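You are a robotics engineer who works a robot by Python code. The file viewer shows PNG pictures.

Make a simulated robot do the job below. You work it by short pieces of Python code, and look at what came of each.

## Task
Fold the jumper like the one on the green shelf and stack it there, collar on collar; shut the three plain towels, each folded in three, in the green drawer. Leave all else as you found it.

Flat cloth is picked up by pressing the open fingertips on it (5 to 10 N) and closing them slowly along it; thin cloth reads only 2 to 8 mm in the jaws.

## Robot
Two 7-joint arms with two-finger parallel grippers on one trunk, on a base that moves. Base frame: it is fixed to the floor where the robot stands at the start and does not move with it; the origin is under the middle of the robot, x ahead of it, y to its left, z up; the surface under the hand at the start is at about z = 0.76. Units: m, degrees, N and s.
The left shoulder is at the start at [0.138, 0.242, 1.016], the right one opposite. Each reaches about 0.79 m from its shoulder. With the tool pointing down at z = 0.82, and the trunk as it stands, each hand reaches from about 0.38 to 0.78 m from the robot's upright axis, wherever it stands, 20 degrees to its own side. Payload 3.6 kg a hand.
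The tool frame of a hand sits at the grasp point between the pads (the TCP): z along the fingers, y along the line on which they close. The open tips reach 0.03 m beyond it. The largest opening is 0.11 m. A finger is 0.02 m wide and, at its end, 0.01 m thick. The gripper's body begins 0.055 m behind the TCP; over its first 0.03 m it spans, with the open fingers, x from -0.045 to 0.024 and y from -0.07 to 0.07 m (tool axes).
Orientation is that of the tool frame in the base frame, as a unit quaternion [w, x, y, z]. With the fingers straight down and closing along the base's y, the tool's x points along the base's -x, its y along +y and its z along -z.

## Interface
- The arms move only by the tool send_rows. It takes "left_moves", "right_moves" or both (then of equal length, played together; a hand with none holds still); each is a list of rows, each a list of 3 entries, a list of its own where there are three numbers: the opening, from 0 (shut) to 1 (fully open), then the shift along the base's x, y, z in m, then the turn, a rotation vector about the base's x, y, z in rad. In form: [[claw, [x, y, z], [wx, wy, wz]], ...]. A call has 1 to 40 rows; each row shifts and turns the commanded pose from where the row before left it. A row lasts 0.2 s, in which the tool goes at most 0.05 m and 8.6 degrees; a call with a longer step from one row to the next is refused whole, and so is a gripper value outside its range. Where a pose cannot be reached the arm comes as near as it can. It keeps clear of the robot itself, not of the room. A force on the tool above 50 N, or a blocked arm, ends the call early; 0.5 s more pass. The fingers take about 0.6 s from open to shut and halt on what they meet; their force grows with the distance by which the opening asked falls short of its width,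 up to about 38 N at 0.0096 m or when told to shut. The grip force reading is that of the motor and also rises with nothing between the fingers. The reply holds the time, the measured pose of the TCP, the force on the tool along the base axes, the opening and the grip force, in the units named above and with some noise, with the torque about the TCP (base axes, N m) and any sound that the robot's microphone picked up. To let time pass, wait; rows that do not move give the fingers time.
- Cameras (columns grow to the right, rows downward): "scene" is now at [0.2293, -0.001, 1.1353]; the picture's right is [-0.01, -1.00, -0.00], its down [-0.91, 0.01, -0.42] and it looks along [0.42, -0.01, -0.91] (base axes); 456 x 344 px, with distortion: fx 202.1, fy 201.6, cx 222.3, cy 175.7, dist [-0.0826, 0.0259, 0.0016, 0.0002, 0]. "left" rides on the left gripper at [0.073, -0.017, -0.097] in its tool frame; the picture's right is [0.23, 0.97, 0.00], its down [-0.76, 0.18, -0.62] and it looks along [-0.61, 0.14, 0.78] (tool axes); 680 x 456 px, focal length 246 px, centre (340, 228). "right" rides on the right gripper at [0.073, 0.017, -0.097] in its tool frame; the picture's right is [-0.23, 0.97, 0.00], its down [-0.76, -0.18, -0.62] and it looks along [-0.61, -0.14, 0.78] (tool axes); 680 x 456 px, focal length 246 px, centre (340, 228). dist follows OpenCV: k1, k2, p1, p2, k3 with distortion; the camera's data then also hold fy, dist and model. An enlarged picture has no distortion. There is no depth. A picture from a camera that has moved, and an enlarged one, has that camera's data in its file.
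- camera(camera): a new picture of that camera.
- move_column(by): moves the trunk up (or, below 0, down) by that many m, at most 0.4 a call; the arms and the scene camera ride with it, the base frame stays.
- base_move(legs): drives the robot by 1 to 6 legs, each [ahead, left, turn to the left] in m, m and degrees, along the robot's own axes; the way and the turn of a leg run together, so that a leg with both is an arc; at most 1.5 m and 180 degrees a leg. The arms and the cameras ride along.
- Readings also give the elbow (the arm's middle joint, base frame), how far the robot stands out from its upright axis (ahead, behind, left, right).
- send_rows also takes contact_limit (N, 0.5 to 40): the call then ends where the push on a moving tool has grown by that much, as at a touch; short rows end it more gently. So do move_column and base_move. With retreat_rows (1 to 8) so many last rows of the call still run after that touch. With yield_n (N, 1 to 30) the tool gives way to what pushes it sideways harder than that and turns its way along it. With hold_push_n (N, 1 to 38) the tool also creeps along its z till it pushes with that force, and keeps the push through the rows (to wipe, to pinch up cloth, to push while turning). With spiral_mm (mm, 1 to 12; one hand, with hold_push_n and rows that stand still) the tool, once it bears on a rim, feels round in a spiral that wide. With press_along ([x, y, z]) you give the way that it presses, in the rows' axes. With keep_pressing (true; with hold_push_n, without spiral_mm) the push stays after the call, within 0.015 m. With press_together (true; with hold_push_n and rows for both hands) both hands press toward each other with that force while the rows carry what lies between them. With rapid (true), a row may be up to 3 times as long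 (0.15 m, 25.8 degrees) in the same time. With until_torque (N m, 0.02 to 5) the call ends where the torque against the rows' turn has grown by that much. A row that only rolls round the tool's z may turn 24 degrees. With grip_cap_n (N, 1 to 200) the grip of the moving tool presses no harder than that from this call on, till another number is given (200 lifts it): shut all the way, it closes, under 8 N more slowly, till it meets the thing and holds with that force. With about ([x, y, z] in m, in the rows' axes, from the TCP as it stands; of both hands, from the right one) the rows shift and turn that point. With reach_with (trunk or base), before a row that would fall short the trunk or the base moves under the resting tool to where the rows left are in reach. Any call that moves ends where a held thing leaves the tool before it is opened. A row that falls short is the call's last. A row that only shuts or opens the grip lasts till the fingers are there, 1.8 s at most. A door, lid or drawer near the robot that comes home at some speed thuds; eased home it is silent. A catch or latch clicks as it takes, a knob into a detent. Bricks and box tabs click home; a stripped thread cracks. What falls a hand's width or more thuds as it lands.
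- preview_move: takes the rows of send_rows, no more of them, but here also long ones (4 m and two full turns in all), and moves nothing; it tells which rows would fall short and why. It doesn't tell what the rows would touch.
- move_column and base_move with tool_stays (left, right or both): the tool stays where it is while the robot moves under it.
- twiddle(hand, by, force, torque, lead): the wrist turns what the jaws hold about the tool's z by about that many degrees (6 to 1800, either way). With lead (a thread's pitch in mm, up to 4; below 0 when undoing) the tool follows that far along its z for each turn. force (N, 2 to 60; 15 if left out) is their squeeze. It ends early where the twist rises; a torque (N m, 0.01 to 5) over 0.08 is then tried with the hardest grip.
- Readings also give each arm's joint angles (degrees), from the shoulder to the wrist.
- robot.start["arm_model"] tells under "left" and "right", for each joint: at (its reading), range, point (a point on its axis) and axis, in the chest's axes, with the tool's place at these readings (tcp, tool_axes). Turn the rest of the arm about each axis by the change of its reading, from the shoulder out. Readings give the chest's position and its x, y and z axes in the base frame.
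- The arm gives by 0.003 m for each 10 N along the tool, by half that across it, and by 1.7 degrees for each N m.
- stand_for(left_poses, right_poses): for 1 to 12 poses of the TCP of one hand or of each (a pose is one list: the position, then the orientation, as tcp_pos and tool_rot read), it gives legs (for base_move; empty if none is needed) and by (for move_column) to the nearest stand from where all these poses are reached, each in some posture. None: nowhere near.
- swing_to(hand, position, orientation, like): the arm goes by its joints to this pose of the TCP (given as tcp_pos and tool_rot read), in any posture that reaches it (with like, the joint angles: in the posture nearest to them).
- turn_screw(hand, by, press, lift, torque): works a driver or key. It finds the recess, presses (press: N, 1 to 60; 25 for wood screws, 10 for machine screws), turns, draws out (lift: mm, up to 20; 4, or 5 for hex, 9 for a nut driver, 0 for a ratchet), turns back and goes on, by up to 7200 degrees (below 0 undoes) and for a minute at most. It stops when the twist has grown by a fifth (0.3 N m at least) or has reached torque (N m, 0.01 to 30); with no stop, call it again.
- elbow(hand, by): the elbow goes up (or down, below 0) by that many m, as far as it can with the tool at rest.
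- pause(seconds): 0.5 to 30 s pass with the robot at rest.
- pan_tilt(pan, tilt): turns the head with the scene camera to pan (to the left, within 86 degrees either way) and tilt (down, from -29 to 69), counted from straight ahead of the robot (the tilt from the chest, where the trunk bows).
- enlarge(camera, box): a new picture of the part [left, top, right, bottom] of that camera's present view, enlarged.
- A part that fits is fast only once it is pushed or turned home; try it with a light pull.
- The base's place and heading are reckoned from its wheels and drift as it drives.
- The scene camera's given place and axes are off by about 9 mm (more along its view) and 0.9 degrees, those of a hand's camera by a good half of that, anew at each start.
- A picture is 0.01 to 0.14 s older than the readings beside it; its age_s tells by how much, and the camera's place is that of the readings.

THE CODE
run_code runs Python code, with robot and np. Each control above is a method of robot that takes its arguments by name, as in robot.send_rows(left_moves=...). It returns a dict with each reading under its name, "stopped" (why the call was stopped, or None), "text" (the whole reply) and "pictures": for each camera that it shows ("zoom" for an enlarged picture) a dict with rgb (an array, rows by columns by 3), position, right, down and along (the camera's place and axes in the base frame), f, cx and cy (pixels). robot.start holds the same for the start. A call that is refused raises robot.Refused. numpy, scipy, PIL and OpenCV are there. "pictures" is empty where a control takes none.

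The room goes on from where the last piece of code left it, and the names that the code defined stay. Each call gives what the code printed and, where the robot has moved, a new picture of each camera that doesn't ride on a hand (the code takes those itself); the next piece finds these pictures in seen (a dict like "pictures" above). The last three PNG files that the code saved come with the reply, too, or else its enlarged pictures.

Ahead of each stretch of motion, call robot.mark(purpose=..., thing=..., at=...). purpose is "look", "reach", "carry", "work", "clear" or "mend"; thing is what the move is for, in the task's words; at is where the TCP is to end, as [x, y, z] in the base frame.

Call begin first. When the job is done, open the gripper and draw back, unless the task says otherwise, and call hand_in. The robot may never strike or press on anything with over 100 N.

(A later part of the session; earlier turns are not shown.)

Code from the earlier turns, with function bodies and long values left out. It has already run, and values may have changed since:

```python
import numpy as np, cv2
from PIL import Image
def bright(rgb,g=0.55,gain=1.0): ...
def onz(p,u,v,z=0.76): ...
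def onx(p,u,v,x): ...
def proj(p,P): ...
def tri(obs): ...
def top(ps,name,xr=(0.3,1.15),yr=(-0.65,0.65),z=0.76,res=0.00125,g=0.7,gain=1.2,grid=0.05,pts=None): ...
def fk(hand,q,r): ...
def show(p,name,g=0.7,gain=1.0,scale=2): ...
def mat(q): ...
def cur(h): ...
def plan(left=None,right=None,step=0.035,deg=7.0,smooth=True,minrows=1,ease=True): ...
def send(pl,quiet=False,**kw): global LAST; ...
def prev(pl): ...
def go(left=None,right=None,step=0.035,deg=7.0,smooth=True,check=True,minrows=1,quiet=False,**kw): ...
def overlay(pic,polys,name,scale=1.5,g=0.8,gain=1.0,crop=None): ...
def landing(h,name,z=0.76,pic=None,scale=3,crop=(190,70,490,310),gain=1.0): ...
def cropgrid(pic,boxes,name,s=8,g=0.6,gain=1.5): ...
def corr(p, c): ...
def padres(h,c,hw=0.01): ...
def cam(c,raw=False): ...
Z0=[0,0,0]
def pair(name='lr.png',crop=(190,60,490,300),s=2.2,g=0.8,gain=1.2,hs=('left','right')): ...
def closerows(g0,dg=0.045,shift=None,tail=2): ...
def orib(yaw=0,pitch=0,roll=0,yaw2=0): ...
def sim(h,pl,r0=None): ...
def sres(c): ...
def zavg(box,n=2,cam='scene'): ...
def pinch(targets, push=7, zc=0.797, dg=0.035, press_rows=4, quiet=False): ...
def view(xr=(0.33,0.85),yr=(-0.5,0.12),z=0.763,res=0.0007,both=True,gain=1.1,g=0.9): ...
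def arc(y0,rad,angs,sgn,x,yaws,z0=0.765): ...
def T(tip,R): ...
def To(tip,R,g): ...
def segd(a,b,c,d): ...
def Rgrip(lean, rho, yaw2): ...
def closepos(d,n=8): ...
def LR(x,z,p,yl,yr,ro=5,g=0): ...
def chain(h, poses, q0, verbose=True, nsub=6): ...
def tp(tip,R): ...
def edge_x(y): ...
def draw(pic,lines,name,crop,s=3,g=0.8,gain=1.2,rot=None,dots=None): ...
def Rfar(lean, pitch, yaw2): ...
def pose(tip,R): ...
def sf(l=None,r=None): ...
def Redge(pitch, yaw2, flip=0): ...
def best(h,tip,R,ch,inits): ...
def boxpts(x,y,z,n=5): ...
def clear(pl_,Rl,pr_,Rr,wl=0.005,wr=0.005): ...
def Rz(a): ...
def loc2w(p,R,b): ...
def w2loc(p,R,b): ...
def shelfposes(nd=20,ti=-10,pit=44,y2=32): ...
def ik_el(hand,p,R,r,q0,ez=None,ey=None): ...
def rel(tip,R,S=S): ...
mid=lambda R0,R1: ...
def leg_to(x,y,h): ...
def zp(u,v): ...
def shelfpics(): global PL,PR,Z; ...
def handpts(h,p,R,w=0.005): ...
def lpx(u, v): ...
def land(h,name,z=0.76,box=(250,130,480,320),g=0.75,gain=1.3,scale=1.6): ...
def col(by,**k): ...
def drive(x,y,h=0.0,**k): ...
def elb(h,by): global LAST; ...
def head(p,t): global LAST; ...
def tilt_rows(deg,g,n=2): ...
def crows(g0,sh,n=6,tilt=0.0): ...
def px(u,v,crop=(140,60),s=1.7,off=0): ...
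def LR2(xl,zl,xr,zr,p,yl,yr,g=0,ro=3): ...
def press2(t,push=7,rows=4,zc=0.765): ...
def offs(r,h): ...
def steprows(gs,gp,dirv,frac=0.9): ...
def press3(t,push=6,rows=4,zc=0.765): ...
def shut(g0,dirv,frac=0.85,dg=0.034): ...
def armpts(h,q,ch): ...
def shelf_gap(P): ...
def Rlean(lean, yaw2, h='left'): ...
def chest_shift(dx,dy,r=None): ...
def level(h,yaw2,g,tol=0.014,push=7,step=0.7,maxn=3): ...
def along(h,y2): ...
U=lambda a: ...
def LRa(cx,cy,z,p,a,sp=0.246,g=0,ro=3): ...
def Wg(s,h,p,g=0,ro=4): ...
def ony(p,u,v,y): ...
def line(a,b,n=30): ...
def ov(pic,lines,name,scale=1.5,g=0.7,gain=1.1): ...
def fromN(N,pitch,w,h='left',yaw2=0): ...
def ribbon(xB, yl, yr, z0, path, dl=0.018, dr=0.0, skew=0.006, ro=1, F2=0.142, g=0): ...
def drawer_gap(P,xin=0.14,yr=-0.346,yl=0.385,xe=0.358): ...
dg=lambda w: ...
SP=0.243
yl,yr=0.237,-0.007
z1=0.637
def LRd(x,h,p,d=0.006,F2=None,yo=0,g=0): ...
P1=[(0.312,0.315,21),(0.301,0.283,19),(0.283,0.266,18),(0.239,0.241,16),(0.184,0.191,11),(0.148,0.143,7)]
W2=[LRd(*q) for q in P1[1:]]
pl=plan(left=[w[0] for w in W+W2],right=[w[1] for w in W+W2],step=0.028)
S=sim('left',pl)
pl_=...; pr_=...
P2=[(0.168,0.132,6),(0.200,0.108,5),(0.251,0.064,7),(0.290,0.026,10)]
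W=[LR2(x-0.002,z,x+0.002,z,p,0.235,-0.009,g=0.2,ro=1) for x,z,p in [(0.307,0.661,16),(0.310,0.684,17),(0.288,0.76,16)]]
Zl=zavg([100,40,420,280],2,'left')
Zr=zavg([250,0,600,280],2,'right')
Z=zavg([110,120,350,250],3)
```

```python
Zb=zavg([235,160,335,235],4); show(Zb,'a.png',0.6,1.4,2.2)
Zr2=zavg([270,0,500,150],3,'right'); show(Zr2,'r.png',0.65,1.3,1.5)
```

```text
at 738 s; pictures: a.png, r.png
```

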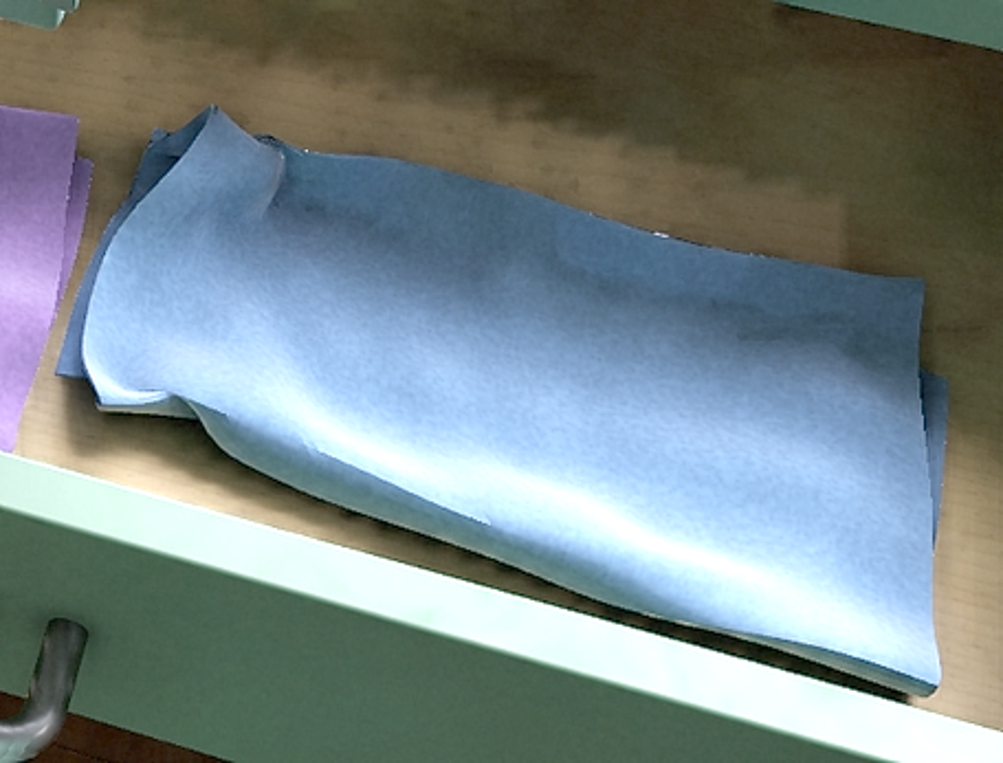

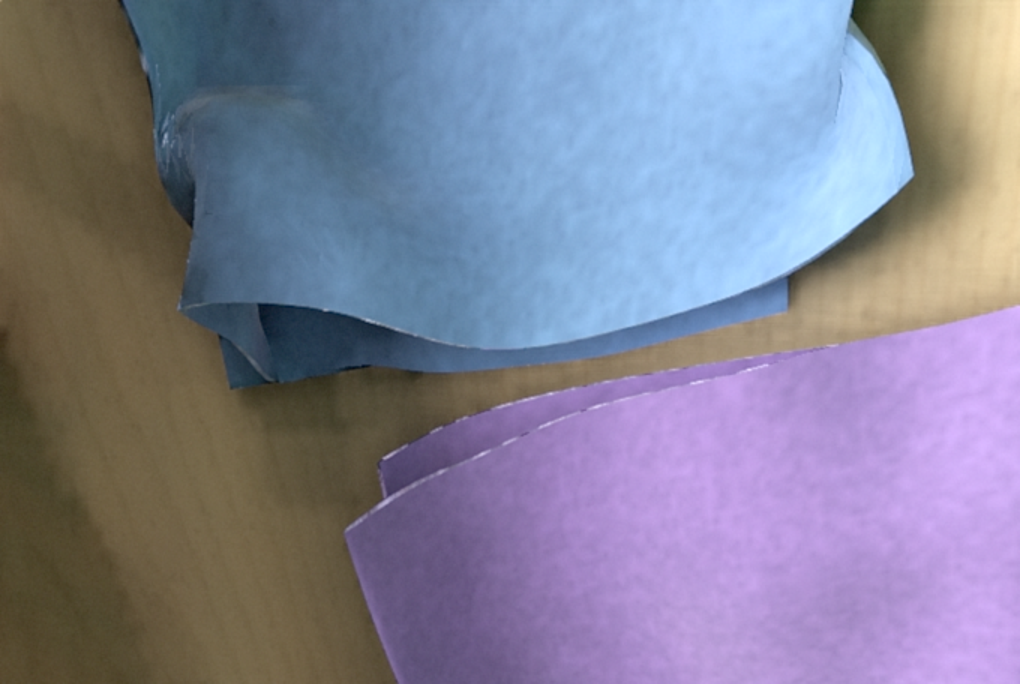

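```python
for n,(a,b) in {'top far corner':((214,105),(178,308)),'F2 corner':((99,406),(914,173)),'A corner':((57,375),(788,312)),'B corner':((157,130),(230,390)),'purple F1':((78,119),(345,533)),'purple B':((92,161),(379,462))}.items():
    print(n,tri([(Zb,a[0]/2.2,a[1]/2.2),(Zr2,b[0]/1.5,b[1]/1.5)]))
Zh=zavg([170,195,260,250],3); show(Zh,'a.png',0.6,1.4,2.0)
ims=[bright(cam(h)['rgb'],0.7,1.1) for h in ('left','right')]; Image.fromarray(np.hstack(ims)).save('lr.png')
```

```text
top far corner (array([ 0.338, -0.064,  0.657]), [0.0011, 0.0011])
F2 corner (array([ 0.214, -0.055,  0.642]), [0.0015, 0.0015])
A corner (array([ 0.232, -0.037,  0.626]), [0.0008, 0.0008])
B corner (array([ 0.343, -0.045,  0.63 ]), [0.0008, 0.0008])
purple F1 (array([ 0.315, -0.02 ,  0.659]), [0.0011, 0.0011])
purple B (array([ 0.309, -0.028,  0.645]), [0.0015, 0.0015])
at 738 s; pictures: a.png, lr.png
```

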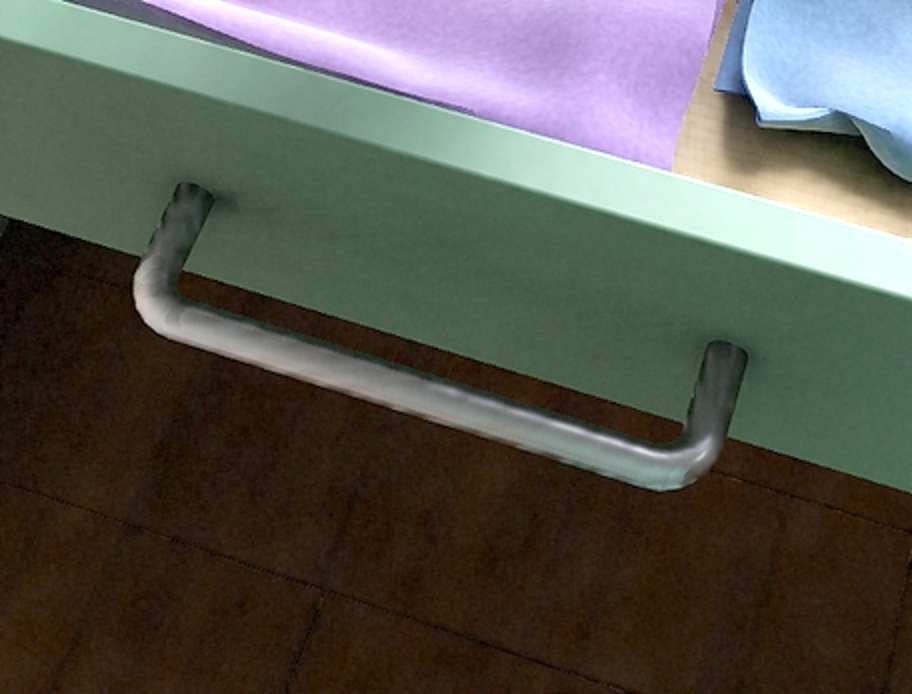

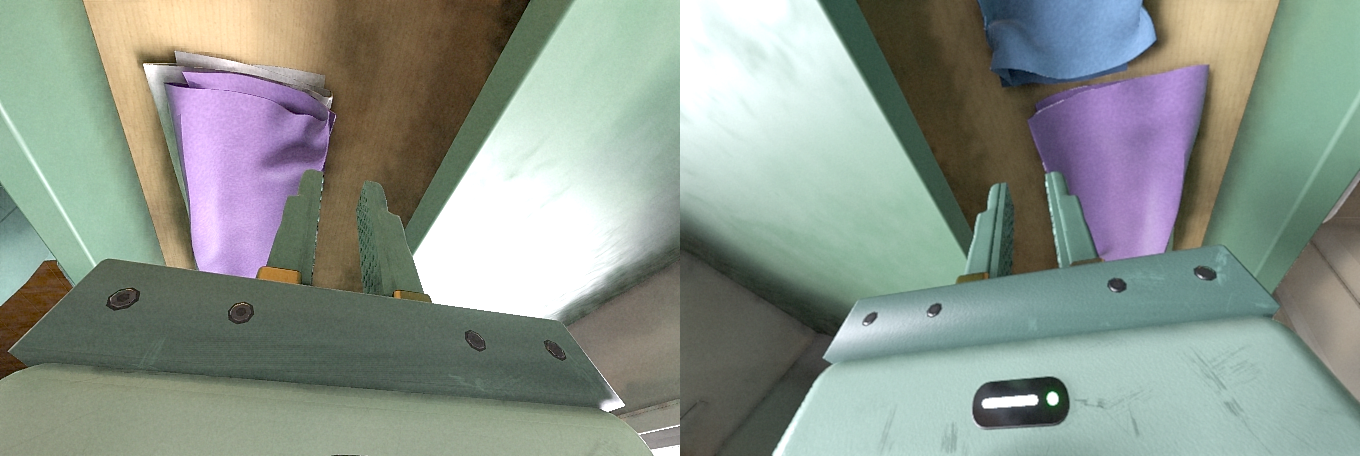

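```python
robot.mark(purpose='reach',thing='green drawer, handle',at=[0.075,0.02,0.677])
r=drive(-0.42,-0.155,0)
p=cam('scene'); show(p,'s.png',0.6,1.3,2.2)
uv=proj(p,np.array([[0.085,0.11,0.671],[0.085,-0.07,0.671]])); print(uv)
Zh=zavg([int(uv[0,0]-12),int(uv[:,1].min()-25),int(uv[1,0]+12),int(uv[:,1].max()+20)],3); show(Zh,'a.png',0.6,1.4,2.0)
ims=[bright(cam(h)['rgb'],0.7,1.1) for h in ('left','right')]; Image.fromarray(np.hstack(ims)).save('lr.png')
```

```text
stop: None t 739.5 base [-0.4194, -0.1541, -0.2] out [0.76, 0.31, 0.39, 0.34] chest [-0.314, -0.1559, 1.0521]
  left [0.2918, 0.0294, 0.7889] [0.118, 0.8, 0.583, 0.075] F [0.3, -0.4, -0.3] w 0.0216 g 0.0 q [77.3, 17.0, -41.9, 62.5, 79.0, -108.8, -46.3] el [-0.02, 0.158, 0.914]
  right [0.2188, -0.2054, 0.7883] [0.09, -0.578, 0.804, -0.109] F [-0.2, 0.3, 0.1] w 0.0224 g 0.2 q [96.5, 11.8, -88.0, 74.6, 95.4, -100.8, 23.7] el [0.0102, -0.4341, 0.9909]
[[132.731 211.634]
 [193.296 212.058]]
at 739 s; pictures: scene, s.png, a.png, lr.png
```

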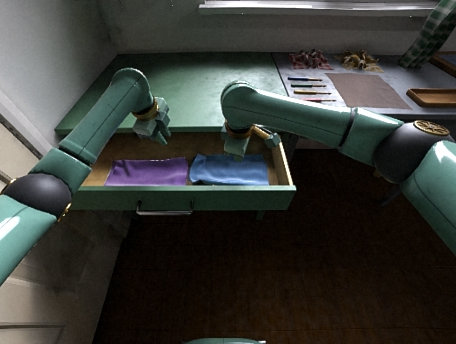

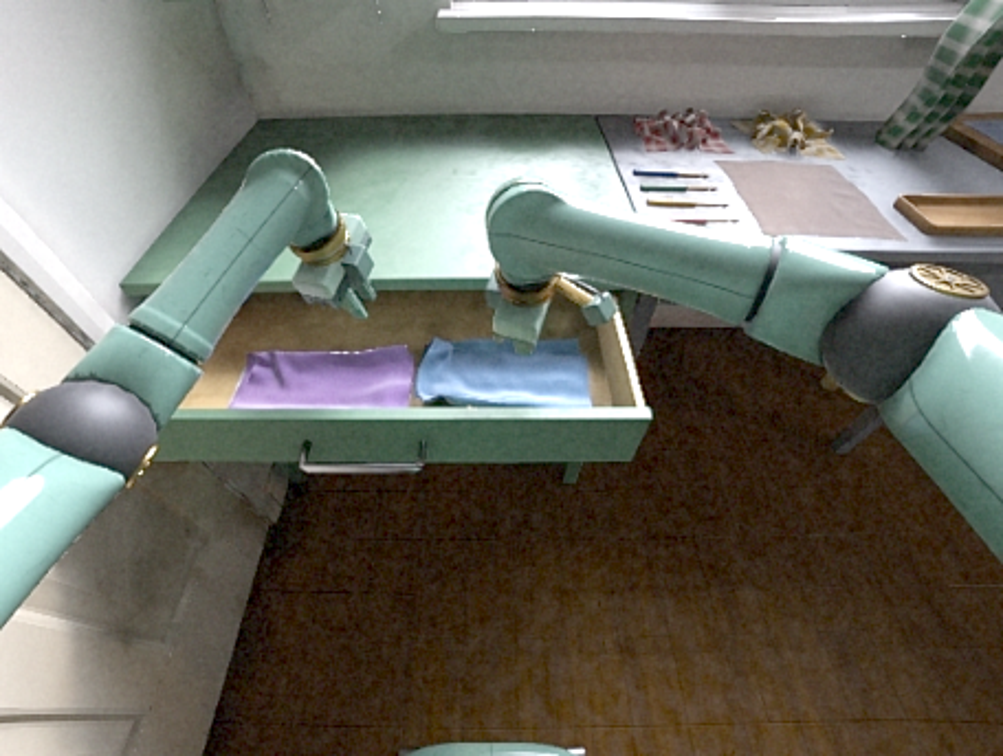

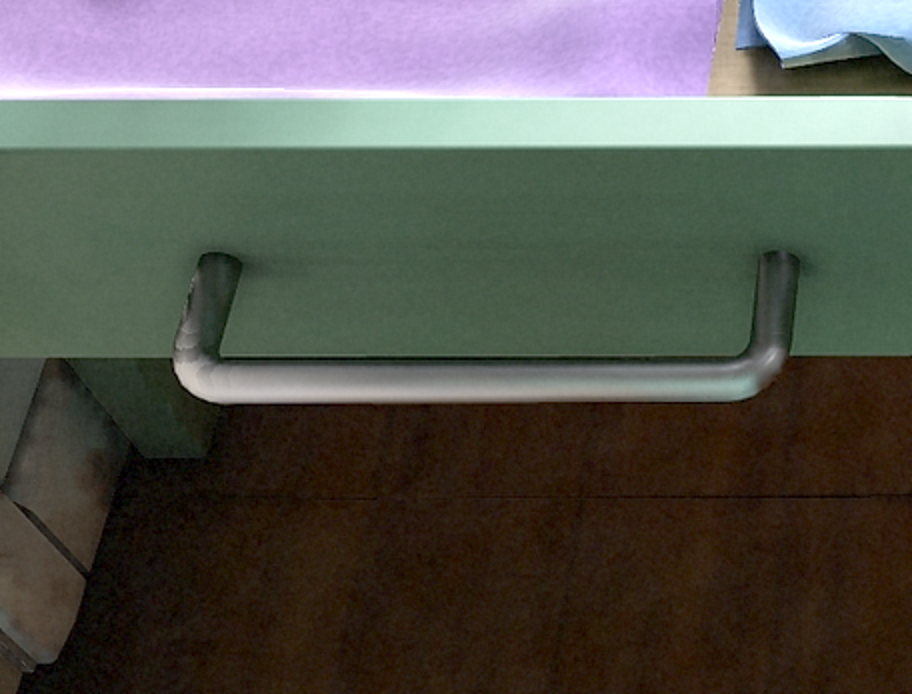

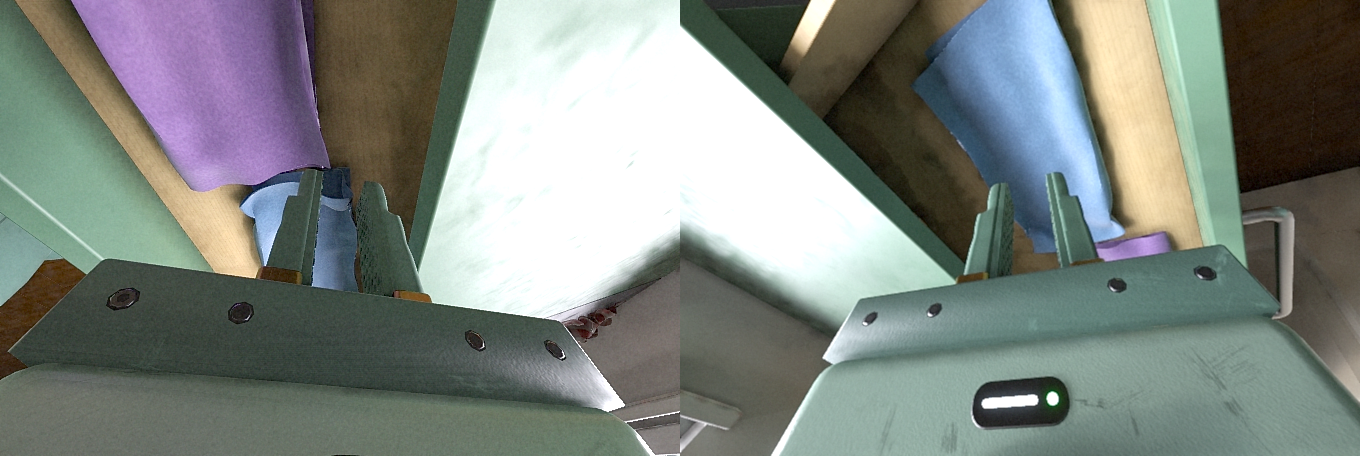

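```python
a_=onz(Zh,200/2,378/2,0.671); b_=onz(Zh,765/2,376/2,0.671); print(a_,b_)
bar=(a_+b_)/2; bar[0]=onz(Zh,480/2,381/2,0.671)[0]; print(bar)
Rh=orib(-90,60,0); zt=Rh[:,2]
L=[(np.array([0.19,0.025,0.81]),orib(-90,26,0,-11),0.26),(np.array([0.065,0.02,0.785]),orib(-90,42,0,-3),0.33),(bar-0.058*zt+[0,0,0.003],Rh,0.36)]
Rw=[(np.array([0.205,-0.23,0.825]),orib(90,14,0,-12),0.3),(np.array([0.19,-0.26,0.855]),orib(90,12,0,-5),0.45),(np.array([0.18,-0.28,0.87]),orib(90,10,0,0),0.6)]
pl=plan(left=L,right=Rw,step=0.035,deg=7.5)
S=sim('left',pl); print([np.round(pts[3],2) for q,e,pts in S][::3], S[-1][0].round())
G=[min(drawer_gap(handpts('left',*fk('left',q,LAST)[:2],0.04),xin=0.14,yl=0.38,xe=0.37)) for q,e,pts in S]; print(G)
if prev(pl) and min(G)>0.015:
    r=send(pl)
    Zl2=cam('left'); show(Zl2,'l.png',0.6,1.3,1.5)
```

```text
[0.084 0.094 0.671] [ 0.084 -0.063  0.671]
[0.083 0.015 0.671]
[array([-0.03,  0.17,  0.9 ]), array([-0.09,  0.23,  0.87]), array([-0.16,  0.27,  0.83]), array([-0.23,  0.29,  0.82])] [ 29.  45. -66. 130.  -4. -90.  16.]
[0.055, 0.087, 0.067, 0.046, 0.035, 0.034, 0.044, 0.049, 0.046, 0.044, 0.048]
11 rows: every row is in reach
stop: None t 743.0 base [-0.4191, -0.1542, -0.1] out [0.65, 0.31, 0.51, 0.44] chest [-0.3138, -0.1557, 1.0525]
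  left [0.0331, 0.0156, 0.7032] [0.352, 0.612, 0.613, 0.354] F [-0.1, -0.3, -0.1] w 0.0395 g 0.1 q [26.6, 43.9, -63.5, 130.5, -4.4, -89.3, 13.5] el [-0.241, 0.2829, 0.8101]
  right [0.1805, -0.2805, 0.8703] [0.063, -0.704, 0.705, -0.061] F [0.1, 0.3, -0.1] w 0.0655 g 0.0 q [103.2, 28.8, -82.7, 92.3, 113.8, -110.7, 8.5] el [-0.01, -0.5229, 1.031]
  extra {"left joints allow a turn about the tool's z of": [260.0, -190.0], "right joints allow a turn about the tool's z of": [190.0, -200.0]}
at 743 s; pictures: scene, l.png
```

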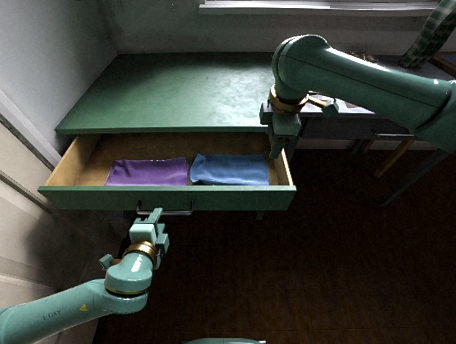

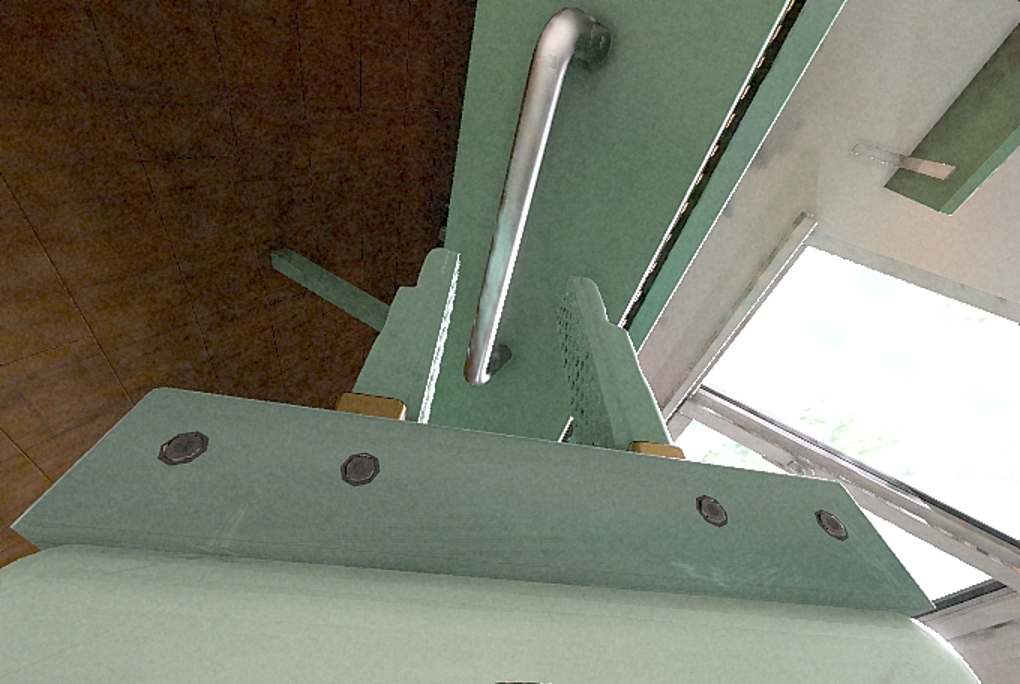

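```python
t1=tri([(Zl2,478/1.5,377/1.5),(Zh,765/2,376/2)]); t2=tri([(Zl2,563/1.5,25/1.5),(Zh,200/2,378/2)]); print(t1,t2)
bar=(t1[0]+t2[0])/2; print(bar)
assert abs(bar[0]-0.084)<0.008 and abs(bar[2]-0.671)<0.008
r=go(left=[(bar-0.011*zt,Rh,0.3)],step=0.018,check=False,quiet=True); print(r['left_tcp_pos'],r['left_wrist_force'])
r=send({'left_moves':[[0.0,Z0,Z0]]*2},quiet=True); print(r['left_width'],r['left_grasp_force'],r['left_wrist_force'])
P_open=np.array(r['left_tcp_pos'])
if 0.006<r['left_width']<0.02:
    robot.mark(purpose='work',thing='green drawer, pushed shut',at=[float(P_open[0]+0.26),float(P_open[1]),float(P_open[2])])
    st_=[0.004,0.009,0.015,0.02]+[0.022]*7+[0.018,0.013,0.008]; print(sum(st_))
    r=send({'left_moves':[[0.0,[s,0,0],Z0] for s in st_]},yield_n=6)
    print('pushed',r['left_tcp_pos'][0]-P_open[0])
```

```text
(array([ 0.084, -0.063,  0.673]), [0.001, 0.001]) (array([0.081, 0.091, 0.676]), [0.0002, 0.0002])
[0.083 0.014 0.674]
[0.0728, 0.0138, 0.6794] [0.2, -0.2, 0.1]
0.0118 38.4 [-1.9, -0.2, -1.7]
0.241
stop: None t 748.4 base [-0.4191, -0.1542, -0.1] out [0.77, 0.31, 0.42, 0.43] chest [-0.3133, -0.1557, 1.0525]
  left [0.3133, 0.014, 0.677] [0.351, 0.618, 0.61, 0.351] F [-4.0, -0.5, -2.6] w 0.0118 g 37.9 q [61.5, 22.9, -64.3, 70.0, 7.2, -50.0, -6.7] el [-0.0771, 0.183, 0.843]
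  right [0.1815, -0.2799, 0.8692] [0.062, -0.704, 0.705, -0.061] F [0.0, 0.5, 0.1] w 0.0655 g 0.1 q [103.1, 28.7, -82.7, 92.2, 113.7, -110.6, 8.4] el [-0.0089, -0.5231, 1.0312]
  extra {"left joints allow a turn about the tool's z of": [230.0, -190.0]}
pushed 0.24150000000000002
at 748 s; pictures: scene
```

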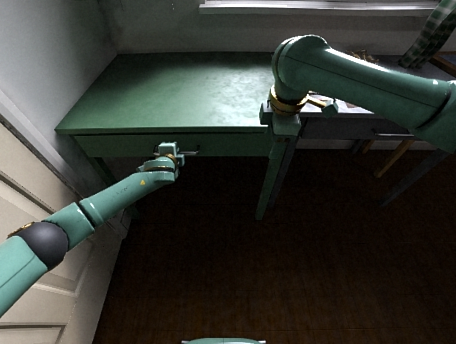

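```python
r=send({'left_moves':[[0.0,[s,0,0],Z0] for s in [0.004]*4+[0.0025]*5]},contact_limit=8)
print('pushed',r['left_tcp_pos'][0]-P_open[0]); print(r['text'][-400:])
```

```text
stop: stopped in row 8 (left hand): the force on the tool changed by as much as was asked; the commanded pose now lies on the row's line, as far along as the tool got t 750.4 base [-0.419, -0.1542, -0.2] out [0.79, 0.31, 0.4, 0.43] chest [-0.3137, -0.1559, 1.0527]
  left [0.3312, 0.0141, 0.6774] [0.349, 0.619, 0.61, 0.35] F [-6.9, 1.7, 0.3] w 0.0118 g 37.9 q [64.0, 20.4, -64.8, 63.6, 7.9, -46.5, -8.8] el [-0.0659, 0.169, 0.85]
  right [0.1812, -0.2801, 0.8694] [0.062, -0.704, 0.705, -0.061] F [-0.2, 0.4, -0.3] w 0.0655 g 0.0 q [103.1, 28.7, -82.7, 92.2, 113.7, -110.6, 8.4] el [-0.0089, -0.5231, 1.0312]
  extra {"left joints allow a turn about the tool's z of": [230.0, -280.0], 'heard': 'thud', 'stopped in row 8 (left hand)': "the force on the tool changed by as much as was asked; the commanded pose now lies on the row's line, as far along as the tool got"}
pushed 0.25939999999999996
ading: [-0.419, -0.1542, -0.2]
stands out: [0.79, 0.31, 0.4, 0.43]
chest position: [-0.3137, -0.1559, 1.0527]
chest axes: [[0.956, -0.0026, -0.2933], [0.0026, 1.0, -0.0002], [0.2933, -0.0006, 0.956]]
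head pan, tilt: [0.0, 52.0]
heard: thud
stopped in row 8 (left hand): the force on the tool changed by as much as was asked; the commanded pose now lies on the row's line, as far along as the tool got
at 750 s; pictures: scene
```

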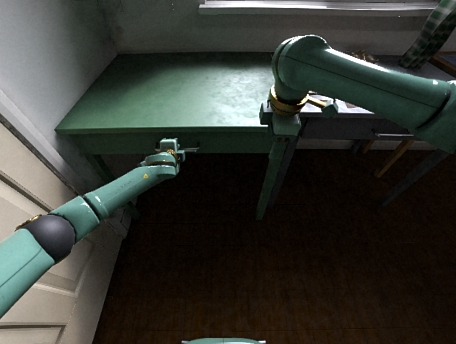

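```python
robot.mark(purpose='clear',thing='green drawer, handle',at=[0.17,0.0,0.80])
r=send({'left_moves':[[0.3,Z0,Z0]]*2},quiet=True)
p0=cur('left')[0]
L=[(p0-0.04*zt,Rh,0.32),(p0-0.10*zt,orib(-90,55,0),0.7),(np.array([0.17,0.0,0.80]),orib(-90,38,0),1.0)]
pr0,Rr0,_=cur('right')
r=go(left=L,right=[(pr0,Rr0,0.65),(pr0,Rr0,0.8),(pr0,Rr0,1.0)],step=0.035)
head(10,22)
p=cam('scene'); show(p,'s.png',0.6,1.3,2.4)
uv=proj(p,np.array([[0.79,0.40,1.0],[0.79,0.0,1.0],[1.05,0.40,1.2],[1.05,0.0,1.2]]))
Zj=zavg([int(uv[:,0].min()),int(uv[:,1].min()),int(uv[:,0].max()),int(uv[:,1].max())],4); show(Zj,'a.png',0.55,1.5,2.2)
show(cam('left'),'l.png',0.6,1.3,1.5)
```

```text
7 rows: every row is in reach
stop: None t 753.9 base [-0.4191, -0.1542, -0.1] out [0.67, 0.31, 0.46, 0.44] chest [-0.3139, -0.1559, 1.0525]
  left [0.1704, -0.0011, 0.8023] [0.233, 0.666, 0.669, 0.234] F [0.3, -0.5, -0.4] w 0.1098 g 0.0 q [59.9, 32.0, -51.3, 115.6, 59.7, -112.8, 2.9] el [-0.093, 0.2311, 0.8569]
  right [0.1809, -0.2804, 0.8689] [0.063, -0.704, 0.705, -0.06] F [0.1, 0.4, 0.0] w 0.1095 g 0.0 q [103.0, 28.8, -82.6, 92.2, 113.6, -110.5, 8.3] el [-0.01, -0.5231, 1.031]
  extra {"left joints allow a turn about the tool's z of": [190.0, -190.0], "right joints allow a turn about the tool's z of": [190.0, -200.0]}
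at 755 s; pictures: scene, s.png, a.png, l.png
```

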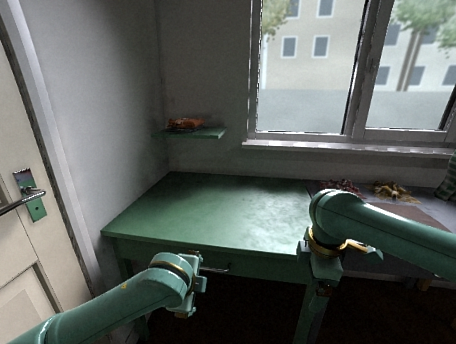

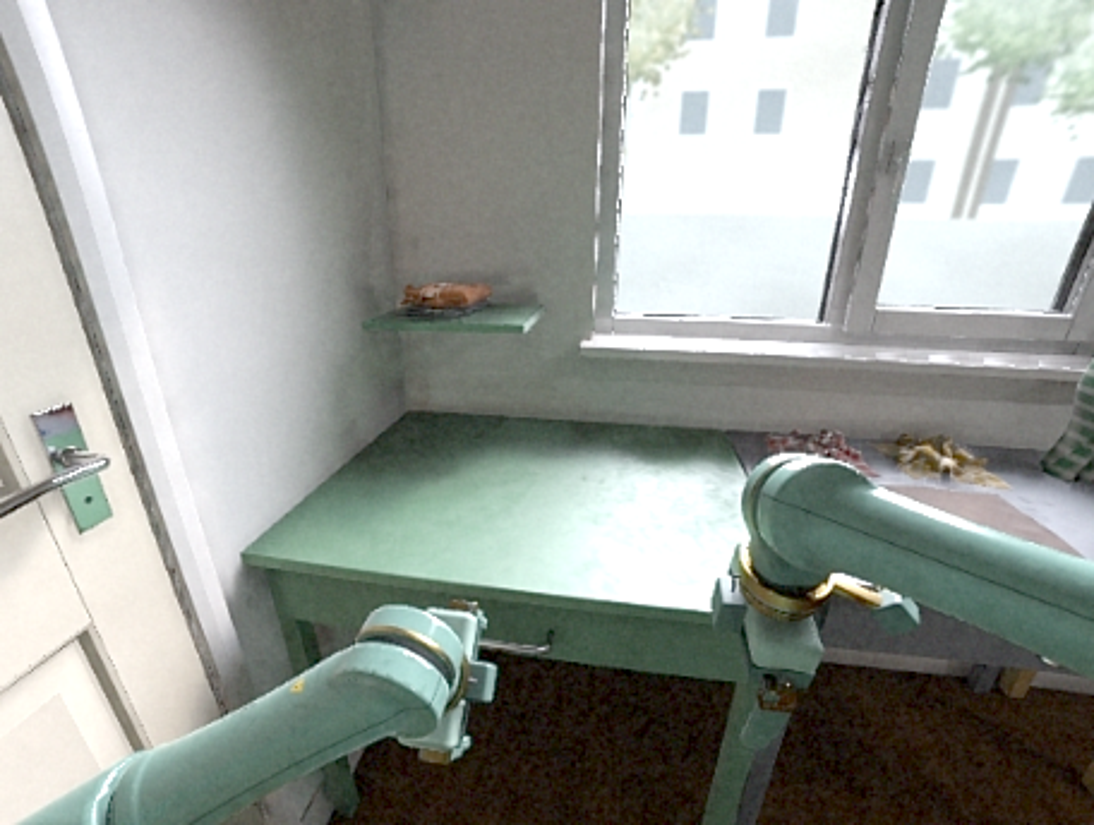

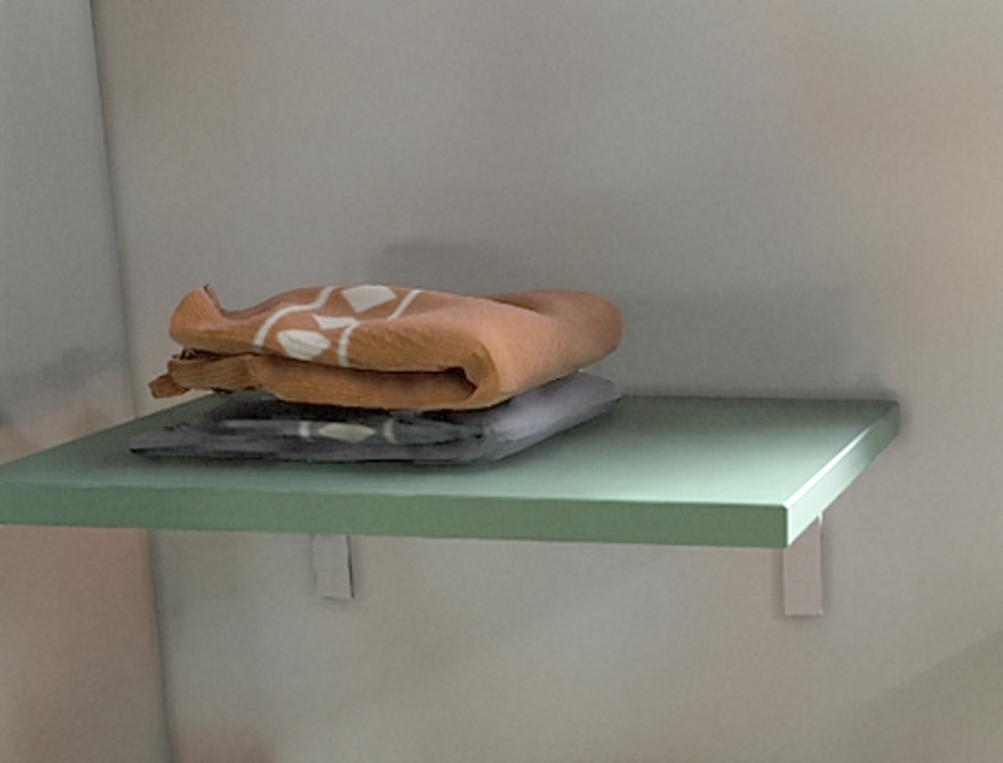

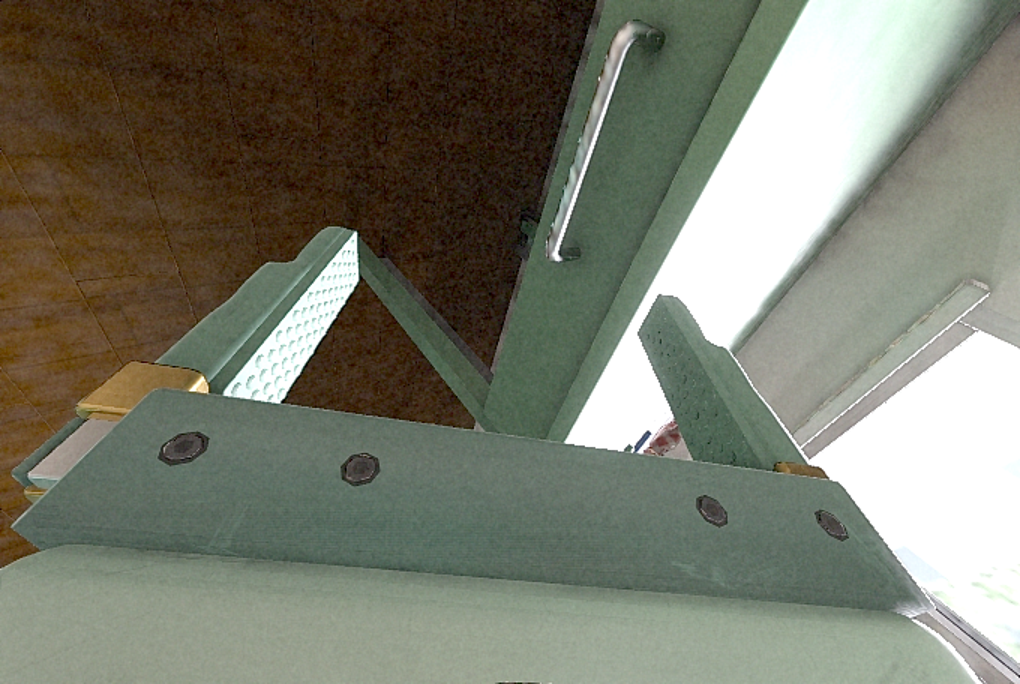

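```python
pl_=cam('left'); print([onz(pl_,u/1.5,v/1.5,0.0) for u,v in [(596,2),(545,175),(493,365)]],[onx(pl_,u/1.5,v/1.5,0.382) for u,v in [(602,8),(552,175),(498,365)]])
Zl=zavg([290,0,520,290],3,'left'); show(Zl,'l.png',0.5,1.5,1.5)
Zd=zavg([95,225,330,344],4); show(Zd,'a.png',0.55,1.5,2.2)
print(tri([(pl_,553/1.5,255/1.5),(cam('scene'),545/2.4,650/2.4)]))
```

```text
[array([1.032, 0.202, 0.   ]), array([ 1.017, -0.216, -0.   ]), array([ 1.012, -1.045,  0.   ])] [array([0.382, 0.104, 0.612]), array([ 0.382, -0.017,  0.609]), array([ 0.382, -0.267,  0.607])]
(array([ 0.342, -0.063,  0.673]), [0.0012, 0.0012])
at 755 s; pictures: l.png, a.png
```

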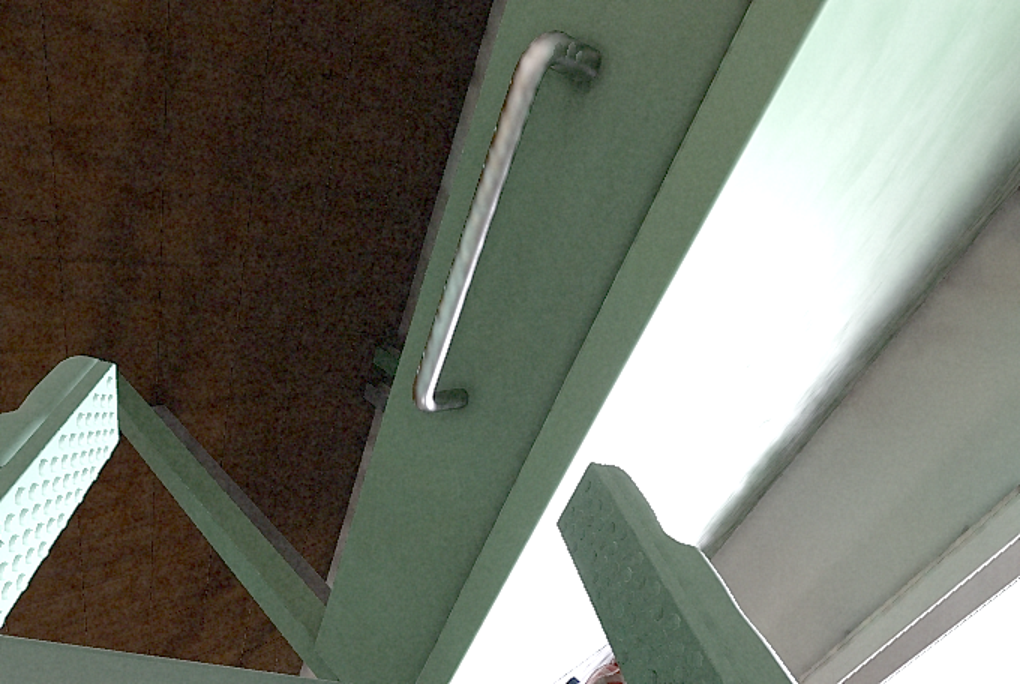

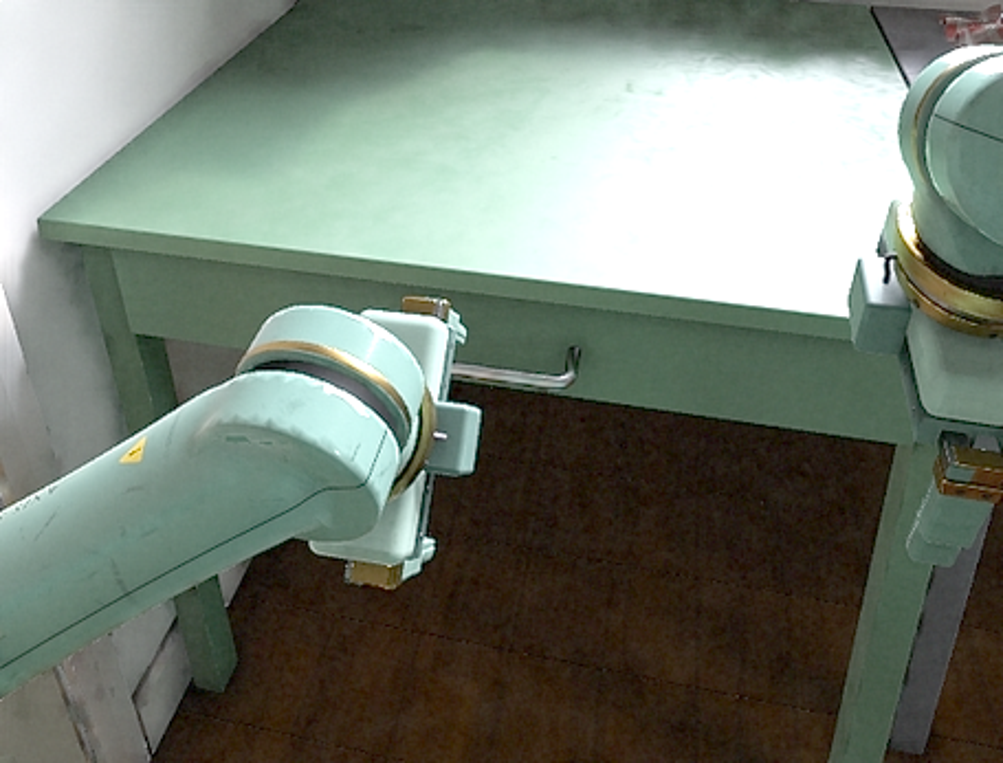

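Request:
hand_in()

```text
Handed in.
```

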